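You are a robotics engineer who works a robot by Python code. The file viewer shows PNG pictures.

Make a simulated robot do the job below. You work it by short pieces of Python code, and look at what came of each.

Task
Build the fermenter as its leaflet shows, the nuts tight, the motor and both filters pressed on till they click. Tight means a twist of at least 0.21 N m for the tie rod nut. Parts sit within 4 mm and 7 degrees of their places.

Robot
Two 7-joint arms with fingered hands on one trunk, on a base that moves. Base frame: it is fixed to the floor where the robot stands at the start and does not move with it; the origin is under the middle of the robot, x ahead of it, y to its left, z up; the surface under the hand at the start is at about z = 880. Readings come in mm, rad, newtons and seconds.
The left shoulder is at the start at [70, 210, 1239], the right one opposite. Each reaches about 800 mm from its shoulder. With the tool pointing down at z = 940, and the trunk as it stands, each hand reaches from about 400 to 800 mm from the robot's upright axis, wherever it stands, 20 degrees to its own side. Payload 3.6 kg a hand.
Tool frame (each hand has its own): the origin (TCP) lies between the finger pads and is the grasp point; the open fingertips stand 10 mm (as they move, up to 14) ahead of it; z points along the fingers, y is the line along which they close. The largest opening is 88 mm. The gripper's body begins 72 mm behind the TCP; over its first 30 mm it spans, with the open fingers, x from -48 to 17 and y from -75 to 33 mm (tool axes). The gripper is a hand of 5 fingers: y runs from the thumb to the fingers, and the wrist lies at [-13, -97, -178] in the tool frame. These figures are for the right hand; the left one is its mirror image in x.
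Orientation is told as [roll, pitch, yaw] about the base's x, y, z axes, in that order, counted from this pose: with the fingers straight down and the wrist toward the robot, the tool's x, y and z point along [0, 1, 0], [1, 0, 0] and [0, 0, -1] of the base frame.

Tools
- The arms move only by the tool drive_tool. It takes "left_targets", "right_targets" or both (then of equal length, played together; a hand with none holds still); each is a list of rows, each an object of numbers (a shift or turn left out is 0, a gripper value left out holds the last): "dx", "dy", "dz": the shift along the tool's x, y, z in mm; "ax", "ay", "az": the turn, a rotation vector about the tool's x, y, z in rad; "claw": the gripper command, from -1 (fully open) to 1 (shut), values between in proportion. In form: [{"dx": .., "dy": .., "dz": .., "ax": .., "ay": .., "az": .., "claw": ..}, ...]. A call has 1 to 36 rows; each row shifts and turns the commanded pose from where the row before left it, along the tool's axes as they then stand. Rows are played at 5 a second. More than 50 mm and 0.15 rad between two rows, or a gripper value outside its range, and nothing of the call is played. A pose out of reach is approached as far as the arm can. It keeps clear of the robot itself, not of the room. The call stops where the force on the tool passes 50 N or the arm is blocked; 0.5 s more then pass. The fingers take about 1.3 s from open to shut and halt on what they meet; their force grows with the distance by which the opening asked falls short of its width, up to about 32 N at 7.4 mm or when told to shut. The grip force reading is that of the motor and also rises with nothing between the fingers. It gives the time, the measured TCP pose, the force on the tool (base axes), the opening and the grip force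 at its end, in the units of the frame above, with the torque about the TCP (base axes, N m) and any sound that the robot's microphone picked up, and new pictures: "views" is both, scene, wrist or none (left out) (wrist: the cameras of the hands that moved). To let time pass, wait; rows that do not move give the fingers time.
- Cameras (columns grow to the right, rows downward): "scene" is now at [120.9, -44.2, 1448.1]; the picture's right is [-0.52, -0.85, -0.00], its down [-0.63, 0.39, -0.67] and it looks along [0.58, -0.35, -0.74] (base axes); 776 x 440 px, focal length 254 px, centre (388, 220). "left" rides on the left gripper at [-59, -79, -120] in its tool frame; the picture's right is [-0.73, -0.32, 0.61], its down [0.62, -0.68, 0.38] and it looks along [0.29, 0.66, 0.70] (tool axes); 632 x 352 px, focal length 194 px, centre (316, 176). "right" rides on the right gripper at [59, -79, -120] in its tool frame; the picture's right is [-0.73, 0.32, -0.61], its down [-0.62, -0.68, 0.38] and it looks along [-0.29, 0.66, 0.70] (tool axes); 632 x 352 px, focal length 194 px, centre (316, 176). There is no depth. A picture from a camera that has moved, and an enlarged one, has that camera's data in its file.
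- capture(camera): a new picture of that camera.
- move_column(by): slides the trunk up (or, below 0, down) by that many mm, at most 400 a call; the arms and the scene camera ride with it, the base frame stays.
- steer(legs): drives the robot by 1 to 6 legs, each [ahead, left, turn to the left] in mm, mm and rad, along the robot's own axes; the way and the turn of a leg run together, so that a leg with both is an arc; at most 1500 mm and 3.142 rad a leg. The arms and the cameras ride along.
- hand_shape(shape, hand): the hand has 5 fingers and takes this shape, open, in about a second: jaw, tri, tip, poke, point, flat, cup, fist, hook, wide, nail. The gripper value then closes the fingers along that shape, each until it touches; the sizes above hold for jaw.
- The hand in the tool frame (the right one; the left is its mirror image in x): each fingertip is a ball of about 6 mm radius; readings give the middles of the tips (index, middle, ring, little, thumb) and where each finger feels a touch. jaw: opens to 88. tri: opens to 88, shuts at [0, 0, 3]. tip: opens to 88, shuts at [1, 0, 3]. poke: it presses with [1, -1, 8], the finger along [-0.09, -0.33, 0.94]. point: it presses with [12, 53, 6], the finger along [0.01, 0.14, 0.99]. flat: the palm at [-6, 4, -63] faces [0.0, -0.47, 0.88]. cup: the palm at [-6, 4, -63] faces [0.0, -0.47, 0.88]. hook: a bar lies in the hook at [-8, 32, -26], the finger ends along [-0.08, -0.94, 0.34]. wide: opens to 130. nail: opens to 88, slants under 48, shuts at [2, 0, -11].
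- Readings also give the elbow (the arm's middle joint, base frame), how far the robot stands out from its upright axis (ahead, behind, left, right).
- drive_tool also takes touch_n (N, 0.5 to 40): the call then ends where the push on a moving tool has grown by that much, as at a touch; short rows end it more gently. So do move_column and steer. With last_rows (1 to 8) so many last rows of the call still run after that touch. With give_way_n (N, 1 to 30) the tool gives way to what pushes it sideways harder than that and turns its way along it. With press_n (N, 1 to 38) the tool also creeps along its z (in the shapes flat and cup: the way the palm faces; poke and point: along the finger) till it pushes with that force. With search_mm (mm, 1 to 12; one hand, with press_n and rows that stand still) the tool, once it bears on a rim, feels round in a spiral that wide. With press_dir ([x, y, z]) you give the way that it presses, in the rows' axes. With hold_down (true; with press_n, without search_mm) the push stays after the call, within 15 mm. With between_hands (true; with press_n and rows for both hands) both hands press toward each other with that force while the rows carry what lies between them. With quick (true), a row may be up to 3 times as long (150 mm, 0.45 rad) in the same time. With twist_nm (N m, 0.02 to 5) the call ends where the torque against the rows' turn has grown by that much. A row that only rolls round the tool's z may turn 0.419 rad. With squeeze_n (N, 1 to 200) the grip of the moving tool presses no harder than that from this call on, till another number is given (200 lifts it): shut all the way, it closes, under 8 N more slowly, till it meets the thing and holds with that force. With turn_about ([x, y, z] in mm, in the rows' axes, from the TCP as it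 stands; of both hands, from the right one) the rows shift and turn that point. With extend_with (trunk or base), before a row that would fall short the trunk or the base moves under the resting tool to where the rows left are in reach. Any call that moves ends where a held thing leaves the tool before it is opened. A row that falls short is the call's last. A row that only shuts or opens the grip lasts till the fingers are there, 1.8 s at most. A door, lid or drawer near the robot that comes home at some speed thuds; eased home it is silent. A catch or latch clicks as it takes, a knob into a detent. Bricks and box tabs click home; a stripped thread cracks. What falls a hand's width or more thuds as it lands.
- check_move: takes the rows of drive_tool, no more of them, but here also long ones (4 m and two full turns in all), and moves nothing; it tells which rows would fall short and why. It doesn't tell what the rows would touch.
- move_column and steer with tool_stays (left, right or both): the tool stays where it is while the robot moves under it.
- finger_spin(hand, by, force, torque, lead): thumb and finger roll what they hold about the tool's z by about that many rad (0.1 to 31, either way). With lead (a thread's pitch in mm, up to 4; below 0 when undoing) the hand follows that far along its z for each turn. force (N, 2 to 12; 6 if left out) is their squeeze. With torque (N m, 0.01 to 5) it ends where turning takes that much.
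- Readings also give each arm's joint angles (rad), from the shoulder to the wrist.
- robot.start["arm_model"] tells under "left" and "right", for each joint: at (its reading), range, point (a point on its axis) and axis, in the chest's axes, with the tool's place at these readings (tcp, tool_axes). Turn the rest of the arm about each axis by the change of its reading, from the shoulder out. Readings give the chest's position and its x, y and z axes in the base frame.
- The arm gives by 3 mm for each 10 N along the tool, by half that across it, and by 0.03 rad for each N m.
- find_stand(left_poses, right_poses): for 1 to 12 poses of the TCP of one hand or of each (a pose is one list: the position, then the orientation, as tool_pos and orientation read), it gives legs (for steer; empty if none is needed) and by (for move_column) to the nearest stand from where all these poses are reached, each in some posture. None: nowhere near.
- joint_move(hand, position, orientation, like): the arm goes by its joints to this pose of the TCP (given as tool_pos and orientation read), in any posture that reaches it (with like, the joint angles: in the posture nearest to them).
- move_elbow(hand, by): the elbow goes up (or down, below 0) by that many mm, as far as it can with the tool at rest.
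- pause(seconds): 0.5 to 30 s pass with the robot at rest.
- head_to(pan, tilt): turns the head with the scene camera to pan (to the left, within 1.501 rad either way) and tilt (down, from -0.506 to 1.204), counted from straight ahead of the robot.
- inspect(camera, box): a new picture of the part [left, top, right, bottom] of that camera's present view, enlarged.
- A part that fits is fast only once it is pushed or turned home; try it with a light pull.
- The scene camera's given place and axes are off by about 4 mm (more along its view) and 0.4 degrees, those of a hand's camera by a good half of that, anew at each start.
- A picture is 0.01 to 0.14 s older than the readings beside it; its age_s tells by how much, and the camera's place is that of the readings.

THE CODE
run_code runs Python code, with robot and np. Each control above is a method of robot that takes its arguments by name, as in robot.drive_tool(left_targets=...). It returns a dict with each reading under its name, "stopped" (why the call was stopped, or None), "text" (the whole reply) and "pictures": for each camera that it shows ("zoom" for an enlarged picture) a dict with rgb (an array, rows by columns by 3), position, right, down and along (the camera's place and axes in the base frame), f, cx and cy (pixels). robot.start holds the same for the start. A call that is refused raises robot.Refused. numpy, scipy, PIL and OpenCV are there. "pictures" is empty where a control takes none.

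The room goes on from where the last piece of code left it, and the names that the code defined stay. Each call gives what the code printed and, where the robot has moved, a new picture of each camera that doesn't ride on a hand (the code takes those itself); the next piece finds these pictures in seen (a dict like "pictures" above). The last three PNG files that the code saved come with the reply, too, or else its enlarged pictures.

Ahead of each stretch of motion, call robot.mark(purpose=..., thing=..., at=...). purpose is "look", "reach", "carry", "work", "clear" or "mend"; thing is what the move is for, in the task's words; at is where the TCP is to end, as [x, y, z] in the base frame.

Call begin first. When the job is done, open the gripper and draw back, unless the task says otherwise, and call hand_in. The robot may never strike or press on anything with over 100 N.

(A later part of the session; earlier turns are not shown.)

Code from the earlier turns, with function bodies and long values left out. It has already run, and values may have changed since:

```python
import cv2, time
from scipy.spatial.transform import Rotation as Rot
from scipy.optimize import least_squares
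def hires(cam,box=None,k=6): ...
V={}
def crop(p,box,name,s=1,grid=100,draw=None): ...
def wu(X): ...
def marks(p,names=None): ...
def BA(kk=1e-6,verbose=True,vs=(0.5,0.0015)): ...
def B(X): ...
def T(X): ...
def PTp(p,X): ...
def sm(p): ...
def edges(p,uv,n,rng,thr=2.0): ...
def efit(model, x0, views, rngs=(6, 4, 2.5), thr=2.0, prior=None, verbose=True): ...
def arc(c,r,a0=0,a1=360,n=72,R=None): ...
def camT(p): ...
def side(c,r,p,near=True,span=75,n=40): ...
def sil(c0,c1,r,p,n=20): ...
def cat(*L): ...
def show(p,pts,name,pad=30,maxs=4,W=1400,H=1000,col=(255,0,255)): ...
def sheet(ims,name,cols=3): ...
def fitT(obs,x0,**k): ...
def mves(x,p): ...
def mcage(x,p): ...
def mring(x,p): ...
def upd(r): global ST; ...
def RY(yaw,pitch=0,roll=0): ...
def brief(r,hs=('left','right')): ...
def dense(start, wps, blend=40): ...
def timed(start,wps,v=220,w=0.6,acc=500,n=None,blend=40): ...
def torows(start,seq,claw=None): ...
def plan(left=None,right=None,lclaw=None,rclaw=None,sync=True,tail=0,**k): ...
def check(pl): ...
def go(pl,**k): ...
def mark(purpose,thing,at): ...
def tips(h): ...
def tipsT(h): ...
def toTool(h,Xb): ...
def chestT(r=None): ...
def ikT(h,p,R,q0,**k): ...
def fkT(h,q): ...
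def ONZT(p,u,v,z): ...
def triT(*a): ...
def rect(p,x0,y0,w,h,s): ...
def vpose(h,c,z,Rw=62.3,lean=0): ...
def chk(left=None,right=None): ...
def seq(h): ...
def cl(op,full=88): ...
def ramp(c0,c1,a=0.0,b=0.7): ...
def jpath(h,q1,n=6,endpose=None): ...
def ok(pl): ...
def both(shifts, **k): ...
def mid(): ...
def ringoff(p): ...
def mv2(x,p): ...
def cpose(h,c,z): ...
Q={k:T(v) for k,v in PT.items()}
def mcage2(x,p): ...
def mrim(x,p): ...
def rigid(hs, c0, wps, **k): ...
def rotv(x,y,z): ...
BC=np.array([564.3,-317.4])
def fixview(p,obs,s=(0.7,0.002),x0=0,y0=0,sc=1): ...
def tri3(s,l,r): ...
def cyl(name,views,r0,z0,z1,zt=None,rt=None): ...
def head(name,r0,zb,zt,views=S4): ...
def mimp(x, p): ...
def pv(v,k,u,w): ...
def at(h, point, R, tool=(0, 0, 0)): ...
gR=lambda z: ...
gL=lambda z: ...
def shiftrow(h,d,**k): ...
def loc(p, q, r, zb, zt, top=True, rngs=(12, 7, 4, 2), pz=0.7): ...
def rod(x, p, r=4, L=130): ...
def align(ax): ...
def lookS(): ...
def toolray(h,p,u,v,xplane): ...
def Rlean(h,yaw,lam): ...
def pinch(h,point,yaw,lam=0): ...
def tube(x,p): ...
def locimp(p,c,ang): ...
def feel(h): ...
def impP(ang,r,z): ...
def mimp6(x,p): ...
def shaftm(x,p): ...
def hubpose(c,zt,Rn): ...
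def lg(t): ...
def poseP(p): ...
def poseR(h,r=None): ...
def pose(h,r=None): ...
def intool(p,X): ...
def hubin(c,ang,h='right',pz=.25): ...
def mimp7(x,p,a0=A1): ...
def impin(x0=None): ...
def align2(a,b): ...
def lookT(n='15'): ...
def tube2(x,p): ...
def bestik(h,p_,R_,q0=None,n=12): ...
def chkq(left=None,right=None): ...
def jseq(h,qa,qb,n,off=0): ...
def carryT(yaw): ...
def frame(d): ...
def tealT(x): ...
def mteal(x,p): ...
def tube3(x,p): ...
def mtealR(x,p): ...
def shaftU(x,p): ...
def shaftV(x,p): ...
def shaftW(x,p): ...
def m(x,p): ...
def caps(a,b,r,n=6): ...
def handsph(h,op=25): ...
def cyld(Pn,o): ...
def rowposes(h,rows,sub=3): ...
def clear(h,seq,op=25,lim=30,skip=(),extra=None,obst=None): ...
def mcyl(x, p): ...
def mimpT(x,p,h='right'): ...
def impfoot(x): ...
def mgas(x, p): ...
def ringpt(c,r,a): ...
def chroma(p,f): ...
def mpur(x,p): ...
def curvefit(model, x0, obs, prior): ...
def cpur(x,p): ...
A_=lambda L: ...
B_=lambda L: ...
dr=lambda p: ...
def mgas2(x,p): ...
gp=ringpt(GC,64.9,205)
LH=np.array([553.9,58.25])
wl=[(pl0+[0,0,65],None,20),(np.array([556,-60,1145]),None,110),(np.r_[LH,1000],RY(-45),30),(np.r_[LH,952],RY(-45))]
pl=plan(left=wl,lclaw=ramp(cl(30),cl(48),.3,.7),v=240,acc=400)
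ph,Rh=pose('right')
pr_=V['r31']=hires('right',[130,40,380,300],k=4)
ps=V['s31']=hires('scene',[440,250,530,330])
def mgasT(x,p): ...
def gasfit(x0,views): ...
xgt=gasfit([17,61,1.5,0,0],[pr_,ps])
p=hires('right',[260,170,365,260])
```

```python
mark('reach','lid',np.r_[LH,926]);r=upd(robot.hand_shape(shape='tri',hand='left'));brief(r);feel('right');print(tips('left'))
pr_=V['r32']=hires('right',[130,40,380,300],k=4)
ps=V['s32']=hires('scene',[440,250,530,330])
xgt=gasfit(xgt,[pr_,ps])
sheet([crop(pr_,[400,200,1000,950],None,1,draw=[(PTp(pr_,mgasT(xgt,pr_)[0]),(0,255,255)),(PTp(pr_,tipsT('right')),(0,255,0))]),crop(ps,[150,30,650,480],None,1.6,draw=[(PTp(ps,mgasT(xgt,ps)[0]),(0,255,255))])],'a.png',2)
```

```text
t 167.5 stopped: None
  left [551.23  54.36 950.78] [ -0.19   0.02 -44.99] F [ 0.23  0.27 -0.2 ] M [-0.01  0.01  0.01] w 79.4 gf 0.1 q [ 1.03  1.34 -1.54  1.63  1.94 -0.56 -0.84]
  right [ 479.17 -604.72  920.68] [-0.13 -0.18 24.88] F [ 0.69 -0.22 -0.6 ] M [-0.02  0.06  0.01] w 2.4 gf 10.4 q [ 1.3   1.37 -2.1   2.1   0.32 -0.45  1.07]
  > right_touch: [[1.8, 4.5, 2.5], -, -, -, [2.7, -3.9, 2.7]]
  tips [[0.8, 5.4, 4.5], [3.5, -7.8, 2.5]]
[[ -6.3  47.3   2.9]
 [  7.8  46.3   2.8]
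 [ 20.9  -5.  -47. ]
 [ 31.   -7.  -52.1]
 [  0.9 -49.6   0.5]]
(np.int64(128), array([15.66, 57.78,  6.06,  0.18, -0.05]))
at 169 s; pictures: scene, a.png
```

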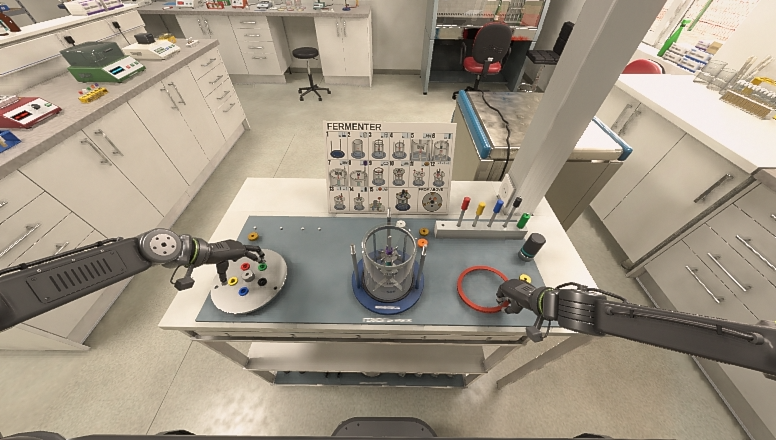

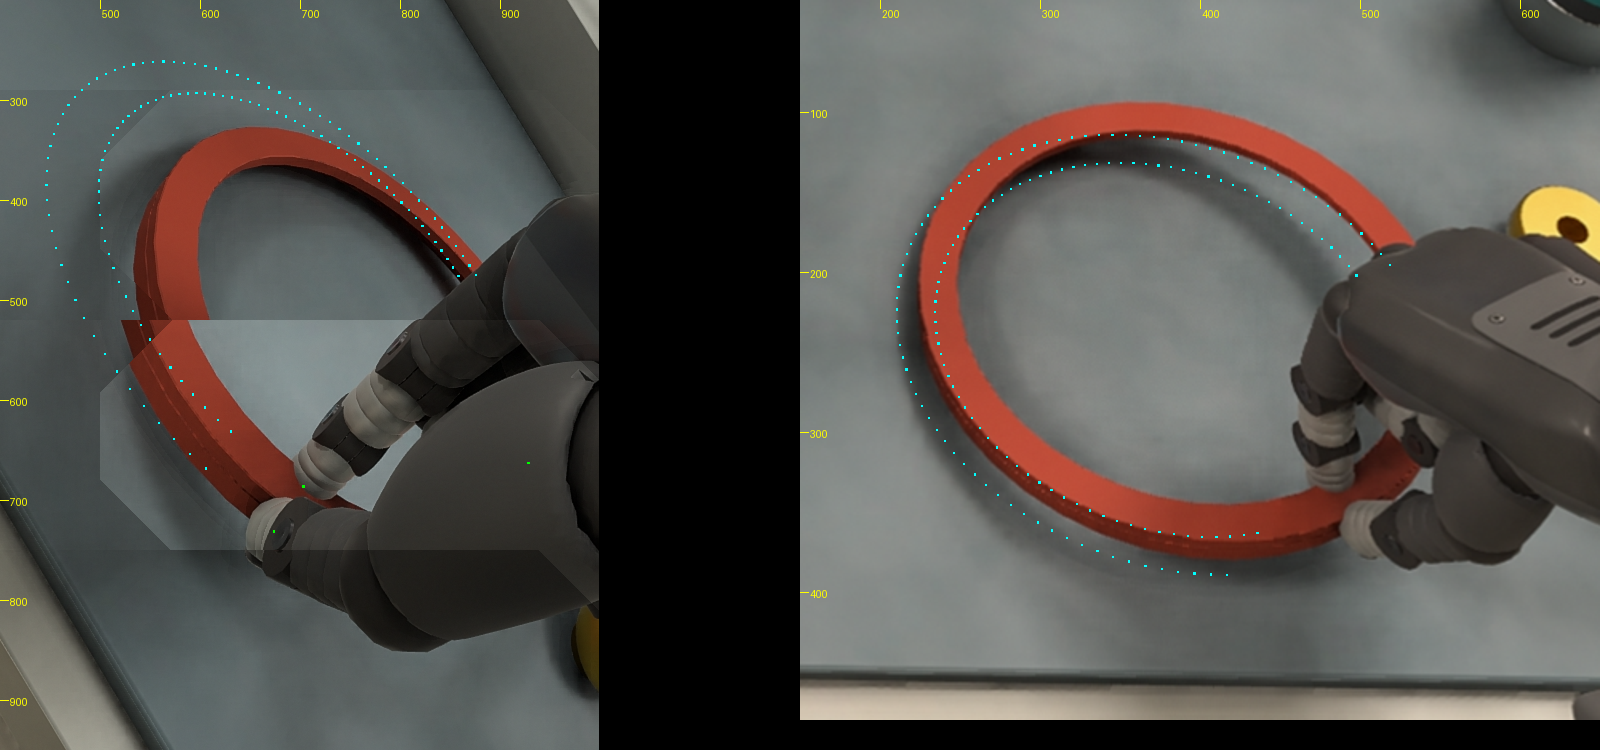

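```python
ph,Rh=pose('right');mark('mend','gasket',np.r_[ph[:2],899.5])
pl=plan(right=[(np.r_[ph[:2],900.2],None)],v=45,acc=150)
pl['right_targets']+=[dict(claw=cl(24)),dict(dz=-3),dict(dz=-4)]
r=go(pl)
r=upd(robot.hand_shape(shape='tri',hand='right'));brief(r,['right']);print(tips('right'))
pr_=V['r33']=hires('right',[130,40,380,300],k=4)
ps=V['s33']=hires('scene',[440,250,530,330])
ph,Rh=pose('right')
for c0 in ([539,-577],[539,-572],[536,-566],[541,-582]):
    xg2=efit(mgas2,[*c0,897,70.1,59.7],[pr_],rngs=(14,10,5,3,2),prior=[3,3,.3,.01,.01],thr=1)
crop(pr_,[300,150,1000,1040],'a.png',1,draw=[(PTp(pr_,mgas2(xg2,pr_)[0]),(0,255,255)),(PTp(pr_,tipsT('right')),(0,255,0))])
```

```text
t 171.8 stopped: None
  right [ 479.56 -603.74  906.88] [-0.12 -0.25 24.87] F [ 0.12 -0.07  0.1 ] M [ 0.03  0.02 -0.01] w 26.7 gf 0.1 q [ 1.24  1.35 -2.08  2.06  0.26 -0.43  1.13]
  > right joints allow a turn about the tool's z of: [1.047, -0.349]
t 172.8 stopped: None
  right [ 479.68 -603.76  906.76] [-0.1  -0.26 24.88] F [ 1.04 -0.01  0.6 ] M [0.03 0.01 0.01] w 79.5 gf 0.2 q [ 1.24  1.35 -2.08  2.06  0.26 -0.43  1.13]
[[  5.9  48.4   1.8]
 [ -7.   45.5   3.6]
 [-21.   -5.5 -46.4]
 [-31.1  -6.1 -51.7]
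 [  0.2 -48.2   2.2]]
  n 36 inl 0.75 med 0.38 [ 536.92 -575.87  897.33   70.1    59.7 ]
  n 42 inl 0.76 med 0.61 [ 539.8  -572.3   896.17   70.1    59.7 ]
  n 46 inl 0.67 med 0.61 [ 534.4  -563.21  895.58   70.1    59.7 ]
  n 32 inl 0.81 med 0.57 [ 537.63 -579.53  898.4    70.1    59.7 ]
at 174 s; pictures: scene, a.png
```

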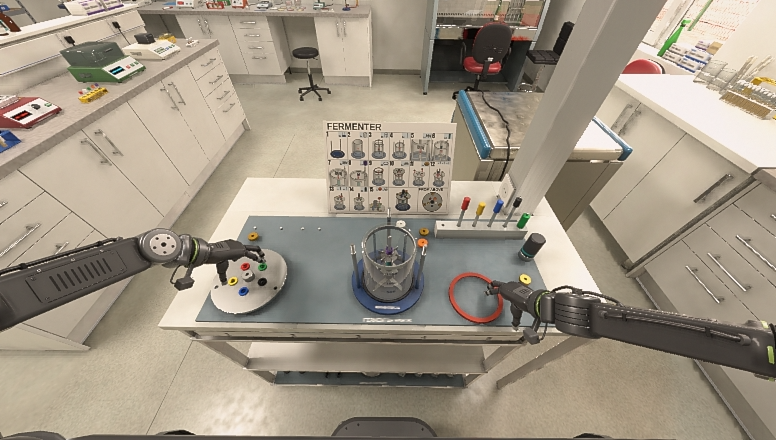

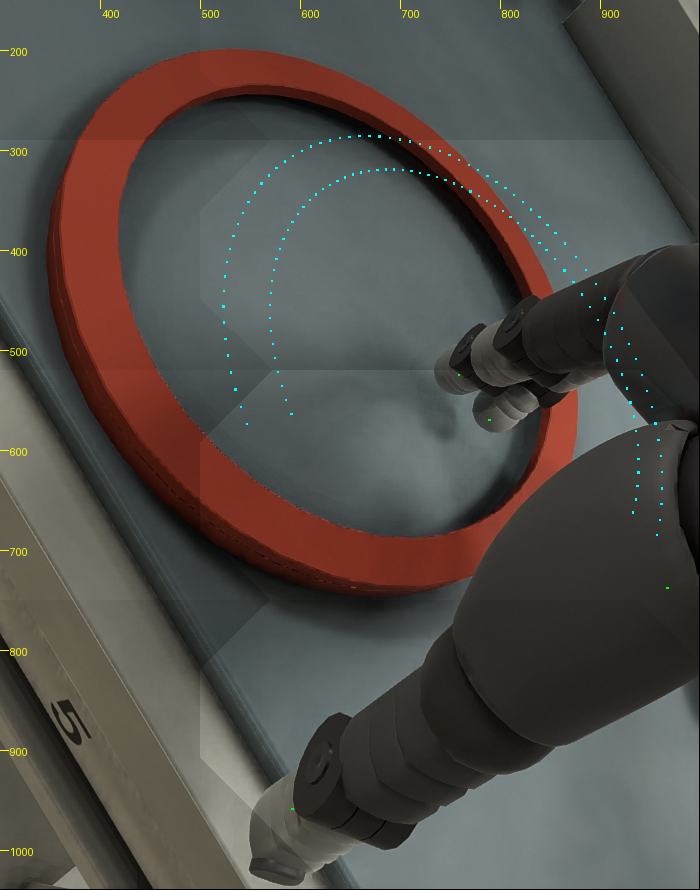

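```python
def redpts(p,z=897,step=3):
    a=p['rgb'].astype(float);mk=(a[...,0]>1.9*a[...,1])&(a[...,0]>105)&(a[...,1]<a[...,0]*0.5)&(a[...,2]>a[...,1]*0.55)
    n,lab,st,_=cv2.connectedComponentsWithStats(mk.astype(np.uint8));keep=[i for i in range(1,n) if st[i,4]>1500];mk=np.isin(lab,keep)
    v,u=np.nonzero(mk);i=np.random.RandomState(0).choice(len(u),min(len(u),400),replace=False)
    return np.array([ONZT(p,u[k]+.5,v[k]+.5,z) for k in i])
X_=redpts(ps);c=least_squares(lambda c:np.linalg.norm(X_[:,:2]-c,axis=1)-65,X_[:,:2].mean(0),loss='soft_l1').x;print(c)
def mgas3(x,p):
    c=np.array(x[:2]);return cat(arc(np.r_[c,x[2]],x[3],-50,230,90),arc(np.r_[c,x[2]],x[4],-50,230,90))
xg2=efit(mgas3,[*c,897,70.1,59.7],[pr_],rngs=(14,10,5,3,2),prior=[3,3,3,.01,.01],thr=1)
ph,Rh=pose('right');print('centre in tool',(xg2[:3]-ph)@Rh, 'bearing',np.degrees(np.arctan2(*(xg2[:2]-ph[:2])[::-1])))
crop(pr_,[300,150,1000,1040],'a.png',1,draw=[(PTp(pr_,mgas3(xg2,pr_)[0]),(0,255,255)),(PTp(pr_,tipsT('right')),(0,255,0))])
```

```text
[ 517.5  -550.72]
  n 166 inl 0.99 med 0.24 [ 519.12 -550.48  896.94   70.1    59.7 ]
centre in tool [31.76 58.15 10.03] bearing 53.490923569046664
at 174 s; pictures: a.png
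```

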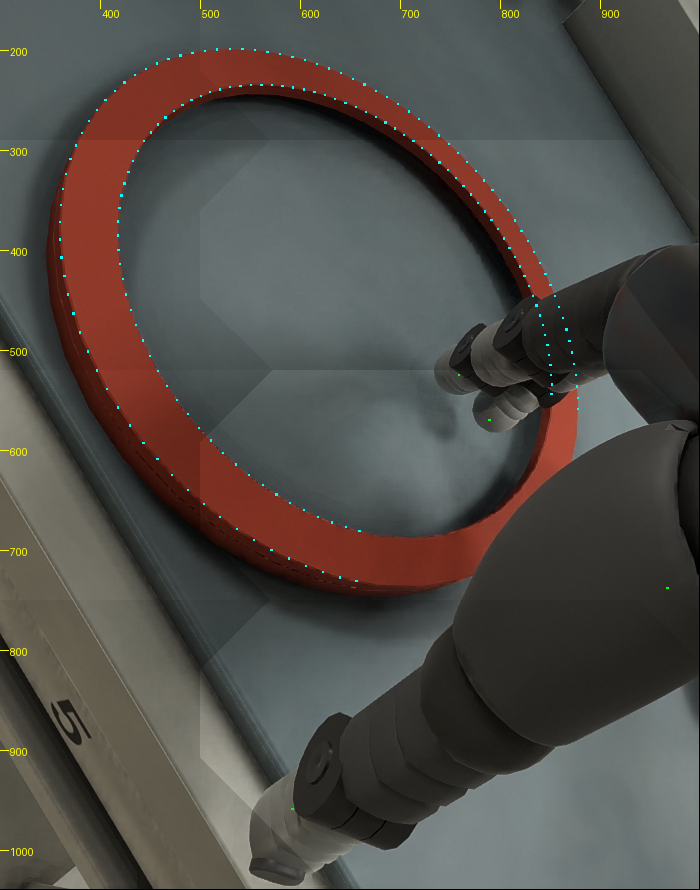

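```python
GC=xg2[:2].copy();gy=42.;gp=ringpt(GC,65.2,180+gy);tg=at('right',np.r_[gp,899.0],RY(gy),(-0.8,0,0))
pl=plan(right=[(tg[0]+[0,0,8],tg[1],3),tg],rclaw=ramp(cl(80),cl(22),0,.75),v=35,acc=100,w=.4,tail=1);print(len(pl['right_targets']))
mark('mend','gasket',tg[0]);r=go(pl);print(tips('right'))
pr_=V['r34']=hires('right',[130,40,380,300],k=4)
def mgasT(x,p):
    ph,Rh=pose('right');Ri=Rh@Rot.from_rotvec([x[3],x[4],0]).as_matrix();c=ph+Rh@x[:3]
    if p['cam']=='scene': return cat(arc(c,70.1,-65,190,80,Ri),arc(c,59.7,-75,190,80,Ri))
    return cat(arc(c,70.1,-75,120,70,Ri),arc(c,59.7,-75,120,70,Ri))
xgt=efit(mgasT,[0,65,1.2,0,0],[pr_],rngs=(14,8,5,3,2),prior=[3,3,3,.001,.001],thr=1)
crop(pr_,[400,200,1000,950],'a.png',1.2,draw=[(PTp(pr_,mgasT(xgt,pr_)[0]),(0,255,255)),(PTp(pr_,tipsT('right')),(0,255,0))])
```

```text
8
t 176.3 stopped: None
  right [ 469.8  -594.08  899.99] [ 0.12 -0.   41.91] F [-0.21  0.36 -0.3 ] M [-0.    0.01  0.01] w 24.1 gf 8.1 q [ 1.41  1.31 -2.27  2.    0.6  -0.22  0.61]
  > right joints allow a turn about the tool's z of: [1.396, 0.0]
[[  7.1  17.1   2.7]
 [ -7.5  16.5   3.4]
 [-21.3  -5.5 -46.9]
 [-30.   -7.2 -51.8]
 [ -0.5 -17.1   2.2]]
  n 136 inl 0.99 med 0.21 [-1.74 64.9   1.76 -0.   -0.  ]
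at 177 s; pictures: scene, a.png
```

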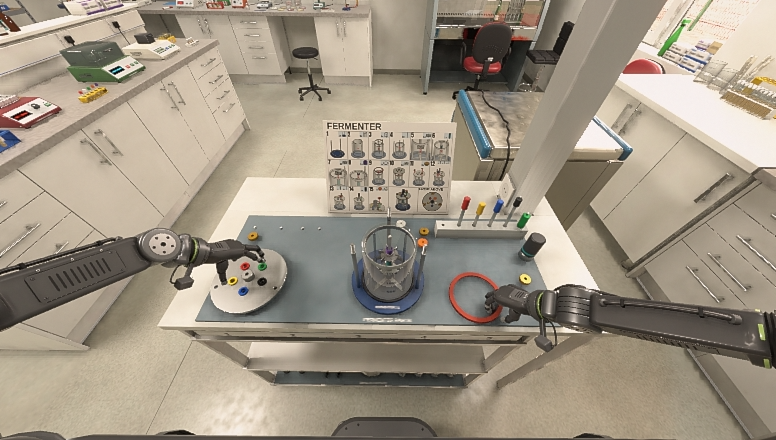

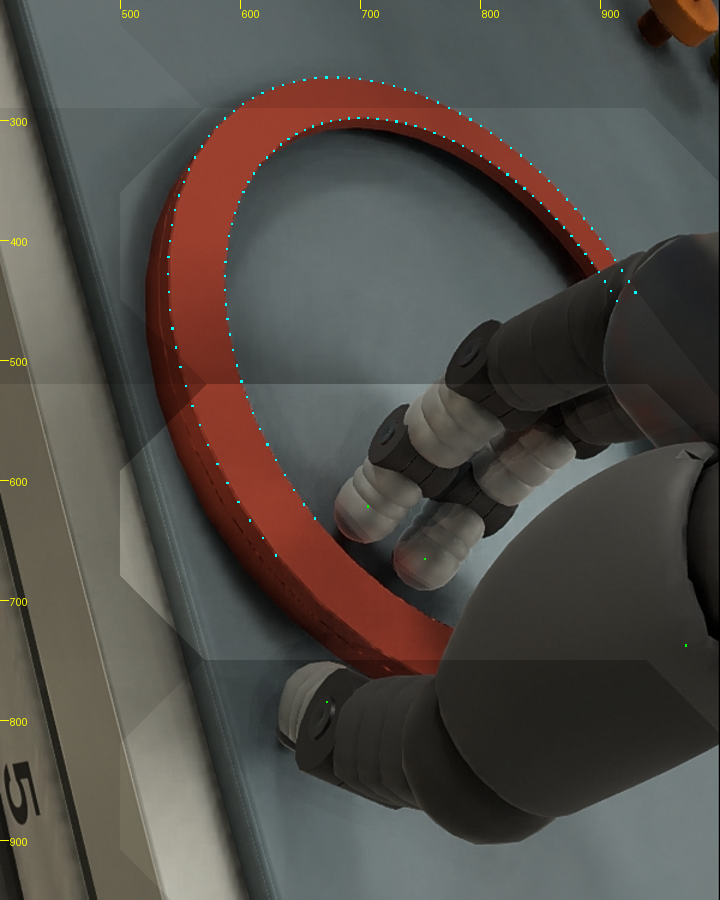

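```python
r=go(dict(right_targets=[dict(dz=1.6,claw=cl(20)),dict(claw=1.0),dict(claw=1.0)]),squeeze_n=10);print(tips('right')[[0,1,4]].tolist())
ph,Rh=pose('right');mark('carry','gasket',np.r_[ringpt(BC,65,195),1085])
r=go(plan(right=[(ph+[0,0,25],None)],v=50,acc=120));print(tips('right')[[0,1,4]].tolist())
def quick(cam):
    p=dict(robot.capture(camera=cam)['pictures'][cam],cam=cam)
    for k in ('position','right','down','along'): p[k]=np.array(p[k],float)
    return p
def zoomv(cam,box):
    z=dict(robot.inspect(camera=cam,box=[int(v) for v in box])['pictures']['zoom'],cam=cam)
    for k in ('position','right','down','along'): z[k]=np.array(z[k],float)
    return z
pr_=V['r35']=zoomv('right',[170,70,400,280]);ps=V['s35']=zoomv('scene',[430,255,530,335]);print(pr_['rgb'].shape,pr_['f'],ps['rgb'].shape,ps['f'])
xgt=gasfit(xgt,[pr_,ps])
sheet([crop(q,[0,0,q['rgb'].shape[1],q['rgb'].shape[0]],None,2,draw=[(PTp(q,mgasT(xgt,q)[0]),(0,255,255))]) for q in (pr_,ps)],'a.png',2)
```

```text
t 181.5 stopped: None
  right [ 468.58 -591.86  899.14] [ 0.16  0.07 41.94] F [ 0.54 -0.05  2.3 ] M [-0.01  0.04  0.01] w 5.2 gf 9.6 q [ 1.4   1.31 -2.26  2.    0.59 -0.22  0.62]
  > left_mean force: [-0.02, -0.12, 0.15]
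  > right_mean force: [0.59, 0.47, 2.74]
  > right_touch: [[6.9, 4.0, 3.3], [-6.0, 4.5, 4.4], -, -, [-0.1, -5.8, 3.9]]
  > right joints allow a turn about the tool's z of: [1.396, 0.0]
[[6.5, 8.0, 3.4], [-6.3, 7.9, 3.4], [-0.5, -8.9, 2.1]]
t 183.2 stopped: None
  right [ 469.91 -593.98  922.98] [ 0.18  0.1  41.87] F [-0.23  0.45  0.2 ] M [-0.01  0.06  0.  ] w 5.0 gf 10.2 q [ 1.41  1.37 -2.2   2.05  0.83 -0.28  0.37]
  > right_touch: [[6.8, 3.9, 2.1], [-8.4, 2.8, 3.8], -, -, [-0.1, -6.8, 4.1]]
  > right joints allow a turn about the tool's z of: [0.0, 0.0]
[[6.5, 8.0, 3.4], [-7.5, 7.4, 4.0], [-0.5, -8.9, 2.1]]
(352, 632, 3) 325.7 (440, 776, 3) 1399.3
(np.int64(267), array([-4.29, 61.76,  0.53,  0.01,  0.02]))
at 184 s; pictures: scene
```

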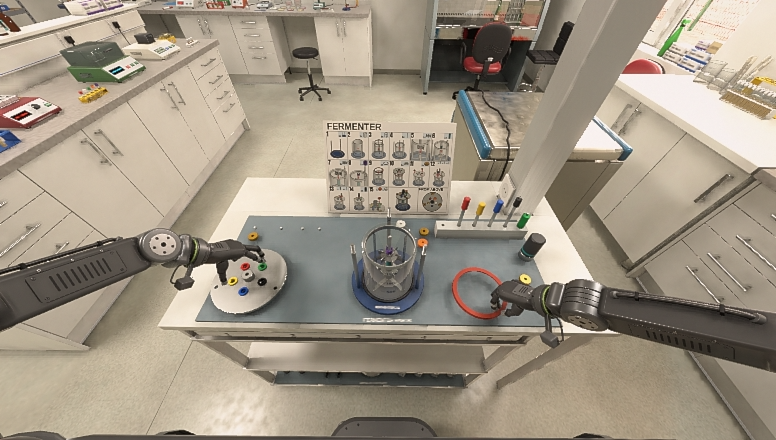

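```python
pr_=V['r36']=zoomv('right',[170,70,400,280]);ps=V['s36']=zoomv('scene',[430,255,530,335])
xgt=gasfit(xgt,[pr_,ps])
sheet([crop(pr_,[130,0,500,352],None,2,draw=[(PTp(pr_,mgasT(xgt,pr_)[0]),(0,255,255))]),crop(ps,[160,0,620,440],None,1.6,draw=[(PTp(ps,mgasT(xgt,ps)[0]),(0,255,255))])],'a.png',2)
```

```text
(np.int64(268), array([-2.94, 61.55,  0.61,  0.01,  0.02]))
at 186 s; pictures: a.png
```

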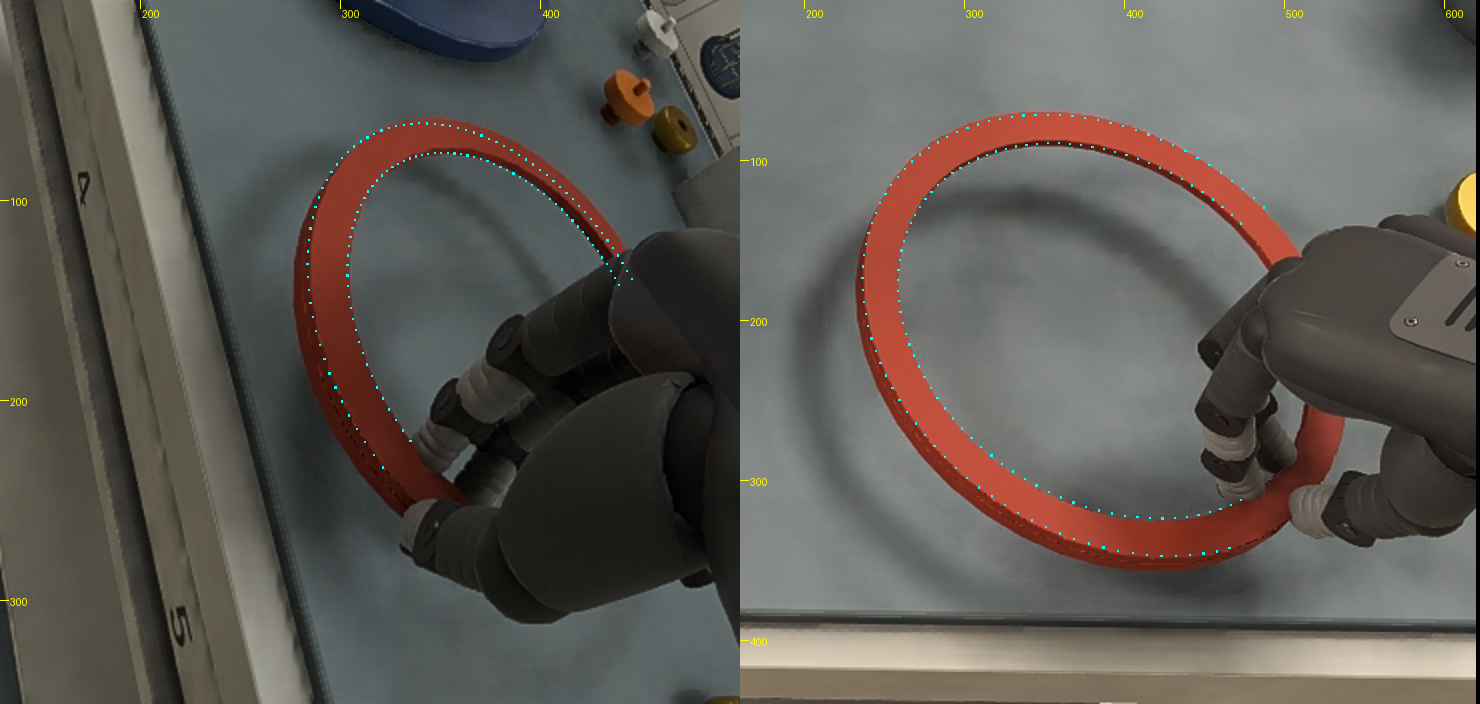

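```python
VCc=np.array([564.5,-317.7]);GT=np.array([-2.5,63.8,0])
ph,Rh=pose('right');end=at('right',np.r_[VCc,1085],RY(15),GT)
pl=plan(right=[(np.array([480,-580,1135]),None,90),(np.r_[end[0][:2],1150],RY(15),30),end],v=170,acc=220)
ring=[[GT[0]+65*np.cos(a),GT[1]+65*np.sin(a),6,6] for a in np.linspace(0,6.28,60)]
clear('right',pl,12,extra=ring);print(len(pl['right_targets']))
if ok(pl):
    mark('carry','gasket',end[0]);r=go(pl);print(tips('right')[[0,1,4]].tolist())
    pr_=V['r37']=zoomv('right',[170,70,400,280]);ps=V['s37']=zoomv('scene',[345,205,435,285])
    pl_=V['l37']=quick('left');print(PTp(pl_,np.array([[*VCc,1070]])))
    sheet([crop(pr_,[130,0,500,352],None,2,draw=[(PTp(pr_,mgasT(xgt,pr_)[0]),(0,255,255))]),crop(ps,[160,0,620,440],None,1.6,draw=[(PTp(ps,mgasT(xgt,ps)[0]),(0,255,255))])],'a.png',2)
```

```text
right clear {'rodA': (7.5, 52, [62.0, 57.0, 6.0]), 'rodB': (6.7, 52, [-18.0, 127.0, 6.0]), 'rodC': (6.9, 57, [-57.0, 28.0, 6.0]), 'vessel': (11.0, 57, [-60.0, 34.0, 6.0])} of 58
19
t 192.5 stopped: None
  right [ 500.62 -332.48 1084.5 ] [-0.11 -0.27 15.34] F [ 0.12 -0.07 -0.2 ] M [0.   0.02 0.  ] w 4.7 gf 10.0 q [ 1.84  0.45 -2.05  2.29  0.82 -1.21  1.81]
  > right_touch: [[6.2, 2.5, 2.7], [-7.8, 3.1, 2.9], -, -, [-1.3, -6.2, 2.7]]
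  > right joints allow a turn about the tool's z of: [2.094, -0.873]
[[5.9, 6.5, 1.8], [-8.4, 6.1, 2.4], [-0.7, -9.5, 2.2]]
[[ 348.79 -233.91]]
at 193 s; pictures: scene, a.png
```

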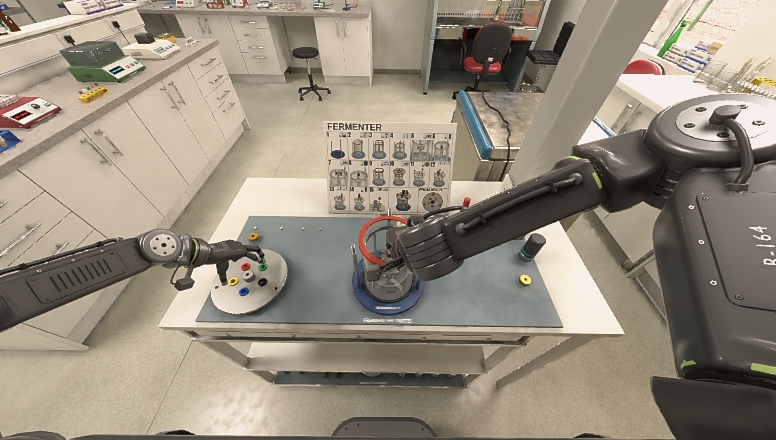

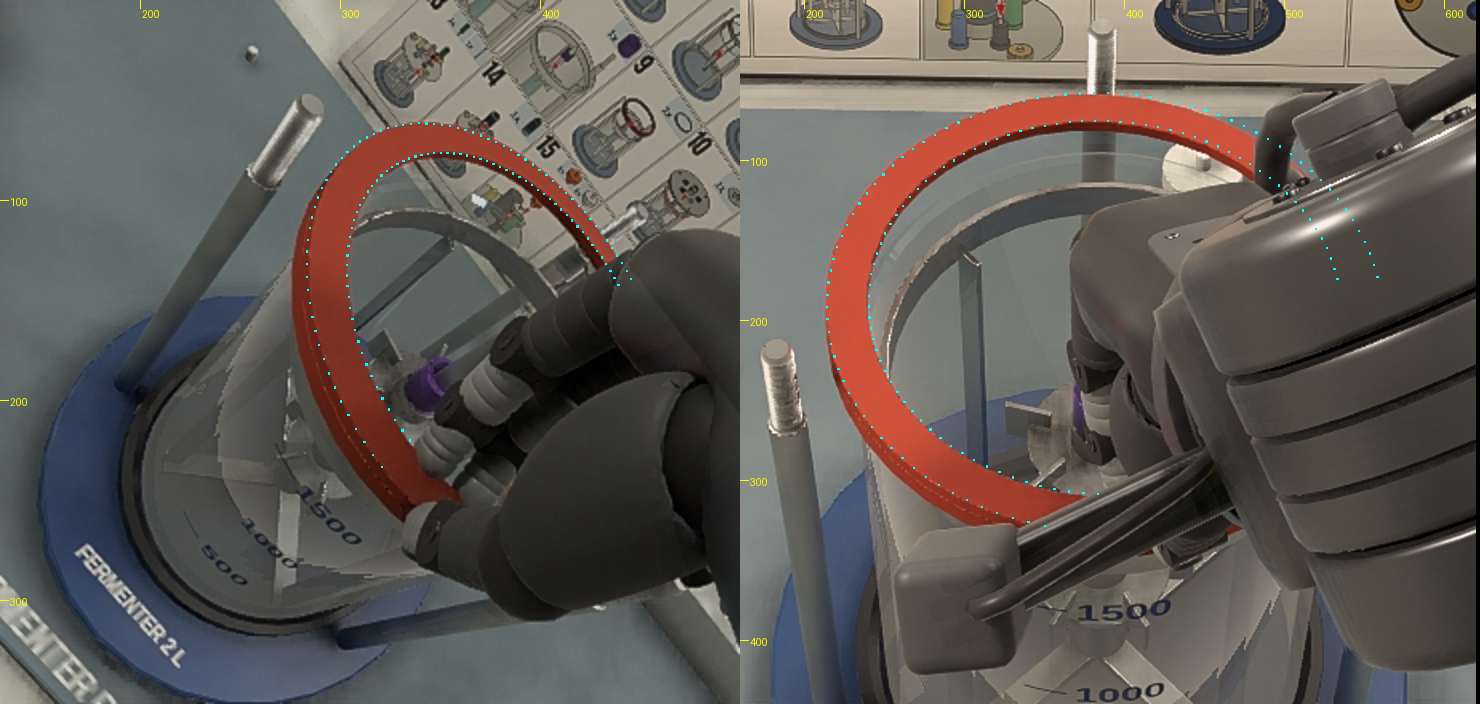

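```python
pr_=V['r38']=hires('right',[190,70,400,260],k=4);ps=V['s38']=hires('scene',[340,205,440,275])
def mgasW(x,p):
    Ri=Rot.from_rotvec([x[3],x[4],0]).as_matrix();c=np.array(x[:3])
    if p['cam']=='scene': return cat(arc(c,70.1,-35,150,80,Ri),arc(c,59.7,-35,160,80,Ri))
    return cat(arc(c,70.1,0,185,70,Ri),arc(c,59.7,0,185,70,Ri))
ph,Rh=pose('right');c0=ph+Rh@np.array([-2.2,62.5,.5]);print(c0)
xa=efit(mgasW,[*c0,0,0],[pr_],rngs=(8,4,2),prior=[3,3,3,.05,.05],thr=1)
xb_=efit(mgasW,[*c0,0,0],[pr_,ps],rngs=(8,4,2),prior=[3,3,3,.05,.05],thr=1)
def mrim2(x,p):
    c=np.r_[x[:2],x[2]];return cat(arc(c,64.25,-12,50,30),arc(c,61.1,-12,50,30))
xr_=efit(mrim2,[*VCc,1061.3],[ps],rngs=(4,2),prior=[2,2,.01],thr=.5)
print(Q)
rods=np.array([[535.8,-239.3,1093.1],[647.2,-317.2,1093.1],[536.05,-395.4,1093.1]])
dr=lambda q:[(PTp(q,mgasW(xb_,q)[0]),(0,255,255)),(PTp(q,mrim2([*VCc,1061.3],q)[0]),(255,255,0)),(PTp(q,np.vstack([arc(a,3.6,n=12)[0] for a in rods])),(0,255,0))]
sheet([crop(pr_,[0,0,840,760],None,1,draw=dr(pr_)),crop(ps,[130,0,630,438],None,1.74,draw=dr(ps))],'a.png',2)
```

```text
[ 561.48 -318.06 1084.3 ]
  n 77 inl 0.95 med 0.26 [ 563.68 -318.52 1082.72    0.     -0.05]
  n 221 inl 0.96 med 0.23 [ 560.2  -319.11 1084.16   -0.01    0.01]
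  n 52 inl 0.75 med 0.60 [ 565.06 -318.91 1061.3 ]
{'h1': array([637.05,  58.47, 907.57]), 'h2': array([525.54, -20.06, 907.62]), 'h3': array([525.42, 136.48, 907.53]), 'hub': array([553.88,  58.25, 927.43]), 'imp1': array([ 668.93, -535.83,  906.33]), 'imp2': array([ 659.56, -641.76,  906.24]), 'matBL': array([804.14, 163.41, 885.8 ]), 'matBR': array([ 803.58, -757.52,  885.78]), 'matFL': array([444.65, 162.95, 885.88]), 'matFR': array([ 445.78, -757.67,  885.7 ]), 'motor': array([ 654.46, -735.13,  975.56]), 'nutL': array([702.39, 107.24, 903.32]), 'nutM': array([ 733.05, -431.12,  903.33]), 'nutR': array([ 567.35, -698.29,  903.23]), 'orange': array([ 684.45, -422.22,  914.89]), 'pB': array([512.9 ,  58.1 , 912.78]), 'pG': array([587.11,  34.03, 912.95]), 'pK': array([541.2 ,  19.08, 912.92]), 'pR': array([587.02,  82.16, 912.87]), 'pY': array([541.12,  97.22, 912.81]), 'pin1': array([744.  , 118.24, 894.38]), 'pin2': array([744.11,  33.46, 894.29]), 'pin3': array([744.16, -91.58, 894.47]), 'purple': array([ 494.46, -191.46,  901.17]), 'rackBL': array([ 752.46, -467.74,  931.84]), 'rackFL': array([ 716.42, -467.84,  931.9 ]), 'rackFR': array([ 716.95, -747.04,  931.92]), 'rackFRb': array([ 718.5 , -749.3 ,  885.82]), 'rkB': array([ 734.86, -631.54,  931.97]), 'rkK': array([ 734.91, -679.81,  932.  ]), 'rkR': array([ 734.9 , -535.69,  931.88]), 'rkS': array([ 734.9 , -487.66,  931.97]), 'rkY': array([ 734.86, -583.6 ,  931.91]), 'rodA': array([ 535.83, -239.31, 1093.05]), 'rodB': array([ 647.21, -317.19, 1093.23]), 'rodC': array([ 536.05, -395.39, 1092.86]), 'shaft': array([ 735.06, -487.44, 1062.59]), 'socket': array([ 738.06, -137.26,  921.62]), 'tB': array([ 735.2 , -632.11, 1036.12]), 'tG': array([ 736.25, -729.25,  988.19]), 'tK': array([ 735.61, -680.66, 1054.55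]), 'tR': array([ 735.21, -535.97, 1045.86]), 'tY': array([ 735.19, -583.96, 1026.08]), 'teal': array([744.7 , -36.82, 931.98]), 'white': array([ 759.61, -357.35,  914.67]), 'so': array([ 564.85, -319.6 ,  939.  ])}
at 196 s; pictures: a.png
```

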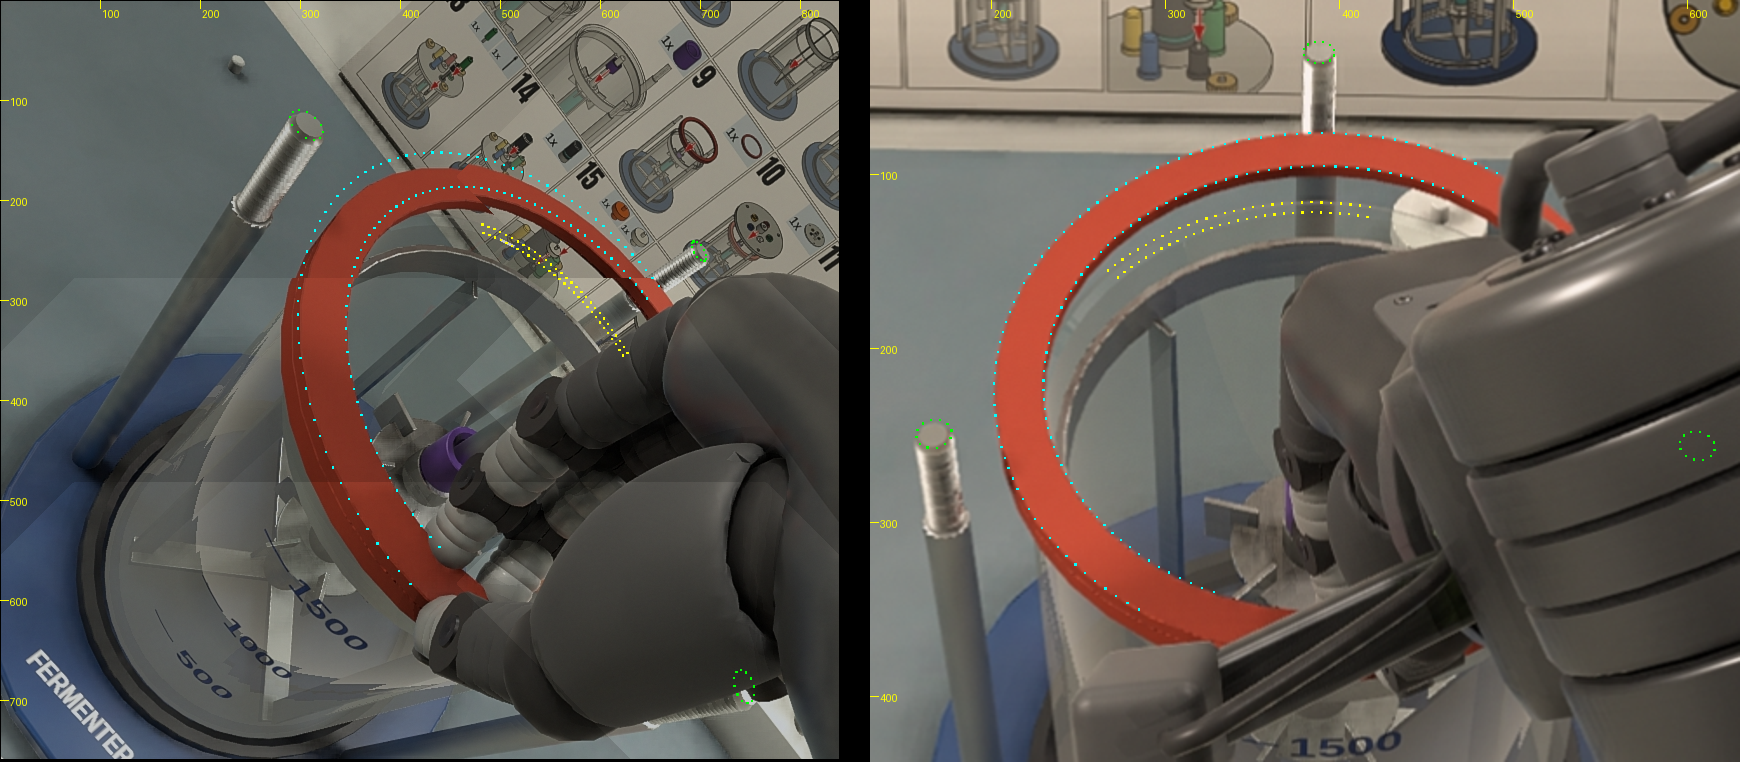

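```python
Xs=[]
for i in range(3):
    a_=zoomv('right',[230,90,400,240]);b_=zoomv('scene',[350,205,420,265])
    Xs.append(efit(mgasW,xb_,[a_,b_],rngs=(8,4,2),prior=[3,3,3,.05,.05],thr=1))
xm=np.median(Xs,0);ph,Rh=pose('right');d=np.r_[np.array([564.6,-317.9])-xm[:2],0];print(d)
sheet([crop(q,[100,0,600,q['rgb'].shape[0]],None,1.6,draw=[(PTp(q,mgasW(Xs[-1],q)[0]),(0,255,255))]) for q in (a_,b_)],'a.png',2)
```

```text
n 295 inl 0.90 med 0.33 [ 561.42 -316.1  1081.41   -0.      0.01]
  n 293 inl 0.88 med 0.38 [ 561.   -316.11 1081.96   -0.      0.01]
  n 291 inl 0.88 med 0.34 [ 560.8  -316.13 1082.18   -0.      0.01]
[ 3.6  -1.79  0.  ]
at 198 s; pictures: a.png
```

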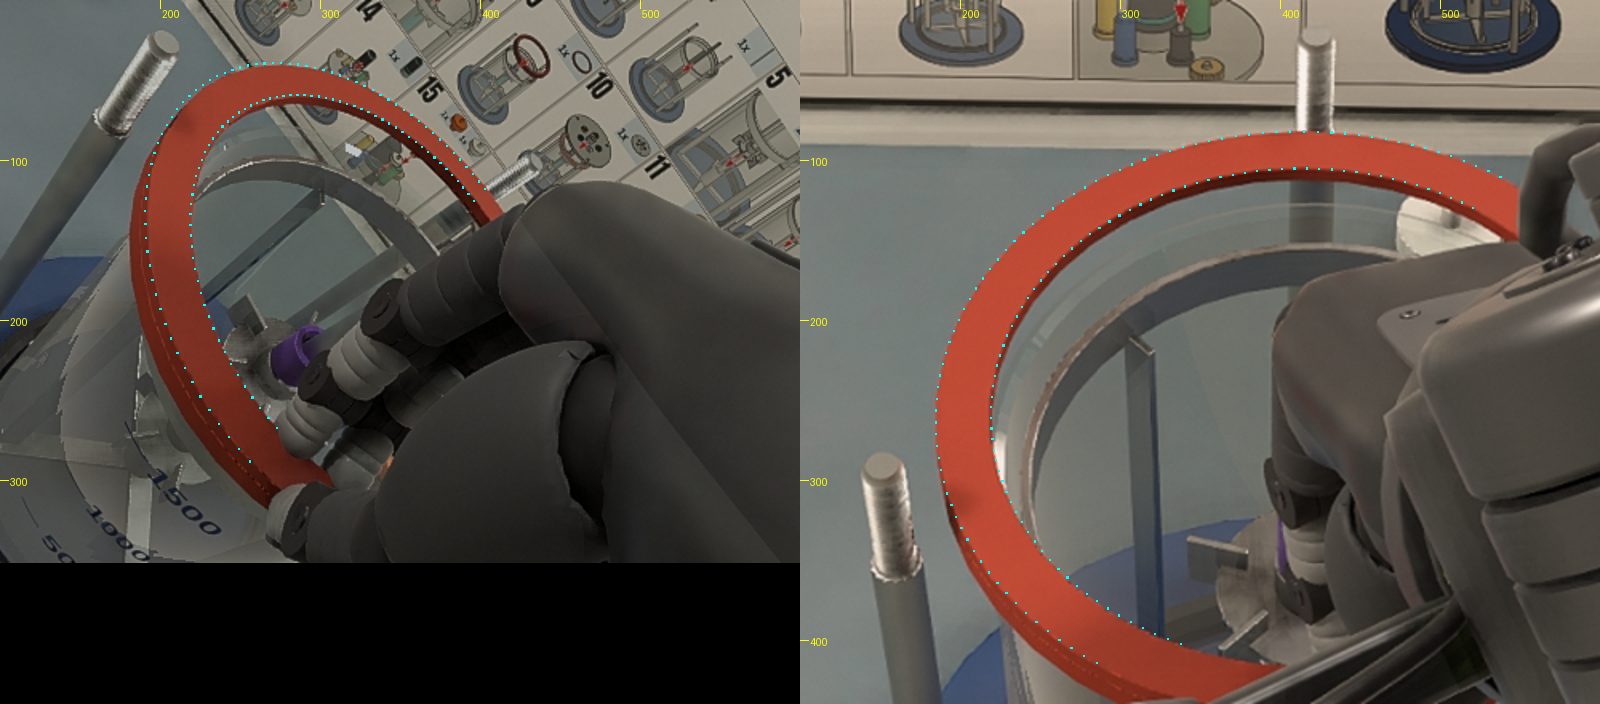

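```python
a_=zoomv('right',[230,90,400,240]);b_=zoomv('scene',[350,205,420,265])
xm=efit(mgasW,xm,[a_,b_],rngs=(8,4,2),prior=[3,3,3,.05,.05],thr=1)
d=np.r_[np.array([564.6,-317.9])-(xm[:2]*.7+.3*np.array([561.3,-317.3])),0];print(d)
pl=plan(right=[(ph+d+[0,0,-5],None,2),(np.r_[(ph+d)[:2],1065.5],None)],v=22,acc=80)
mark('carry','gasket',np.r_[(ph+d)[:2],1065.5]);r=go(pl,touch_n=2.0)
a_=zoomv('right',[230,90,400,240]);b_=zoomv('scene',[350,205,420,275])
xm2=efit(mgasW,[564.6,-317.9,pose('right')[0][2]-1,0,0],[a_,b_],rngs=(12,8,4,2),prior=[3,3,3,.05,.05],thr=1)
sheet([crop(q,[100,0,600,q['rgb'].shape[0]],None,1.6,draw=[(PTp(q,mgasW(xm2,q)[0]),(0,255,255))]) for q in (a_,b_)],'a.png',2)
```

```text
n 277 inl 0.89 med 0.28 [ 560.85 -315.99 1081.2     0.02    0.03]
[ 3.61 -1.51  0.  ]
t 202.0 stopped: stopped in row 6 (right hand): the force on the tool changed by as much as was asked; the commanded pose now lies on the row's line, as far along as the tool got
  right [ 504.6  -332.84 1071.55] [-0.12 -0.17 15.39] F [ 0.22 -0.77 -0.9 ] M [-0.02  0.03 -0.01] w 4.3 gf 10.2 q [ 1.81  0.45 -2.07  2.27  0.78 -1.2   1.81]
  > right_touch: [[7.3, 3.0, 2.8], [-6.3, 3.5, 3.8], -, -, [-0.4, -4.5, 3.3]]
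  > right joints allow a turn about the tool's z of: [2.094, -0.873]
  > stopped in row 6 (right hand): the force on the tool changed by as much as was asked; the commanded pose now lies on the row's line, as far along as the tool got
  n 293 inl 0.98 med 0.24 [ 564.37 -319.07 1068.7     0.02    0.03]
at 202 s; pictures: scene, a.png
```

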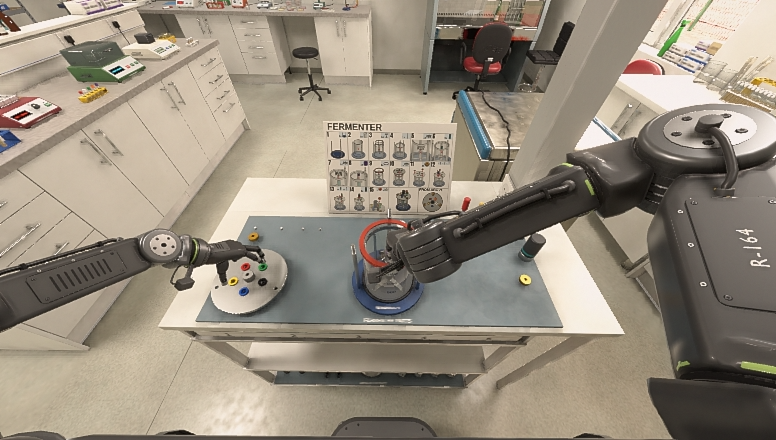

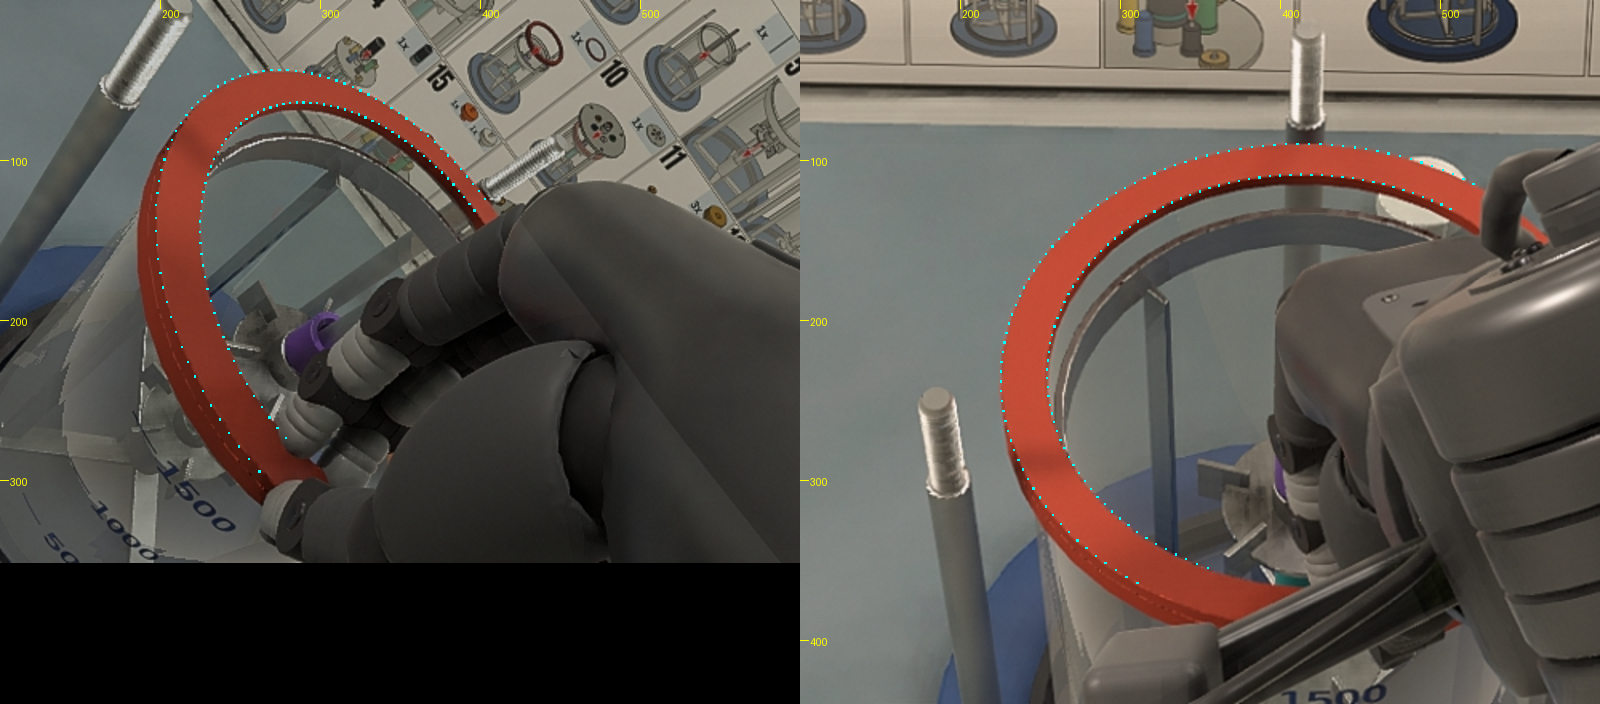

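```python
r=go(dict(right_targets=[dict(dz=1.5),dict(claw=cl(24)),dict(claw=cl(24))]))
a_=V['r39']=hires('right',[190,70,400,260],k=4);b_=V['s39']=hires('scene',[340,205,440,275])
xm2=efit(mgasW,[564.6,-317.9,1066.5,0,0],[a_,b_],rngs=(12,8,4,2),prior=[3,3,3,.05,.05],thr=1);print(np.degrees(xm2[3:]))
sheet([crop(a_,[0,0,840,760],None,1,draw=[(PTp(a_,mgasW(xm2,a_)[0]),(0,255,255))]),crop(b_,[130,0,630,438],None,1.74,draw=[(PTp(b_,mgasW(xm2,b_)[0]),(0,255,255))])],'a.png',2)
```

```text
t 206.3 stopped: None
  right [ 505.79 -334.33 1070.41] [-0.12 -0.21 15.35] F [ 0.06 -0.19  0.1 ] M [-0.01 -0.01  0.  ] w 24.1 gf 0.0 q [ 1.8   0.45 -2.07  2.27  0.77 -1.2   1.81]
  > left_mean force: [-0.03, -0.15, -0.1]
  > right_mean force: [0.29, -0.31, -0.2]
  > right joints allow a turn about the tool's z of: [2.094, -0.873]
  n 224 inl 0.94 med 0.23 [ 562.12 -319.28 1068.89    0.01    0.01]
[0.37 0.51]
at 207 s; pictures: scene, a.png
```

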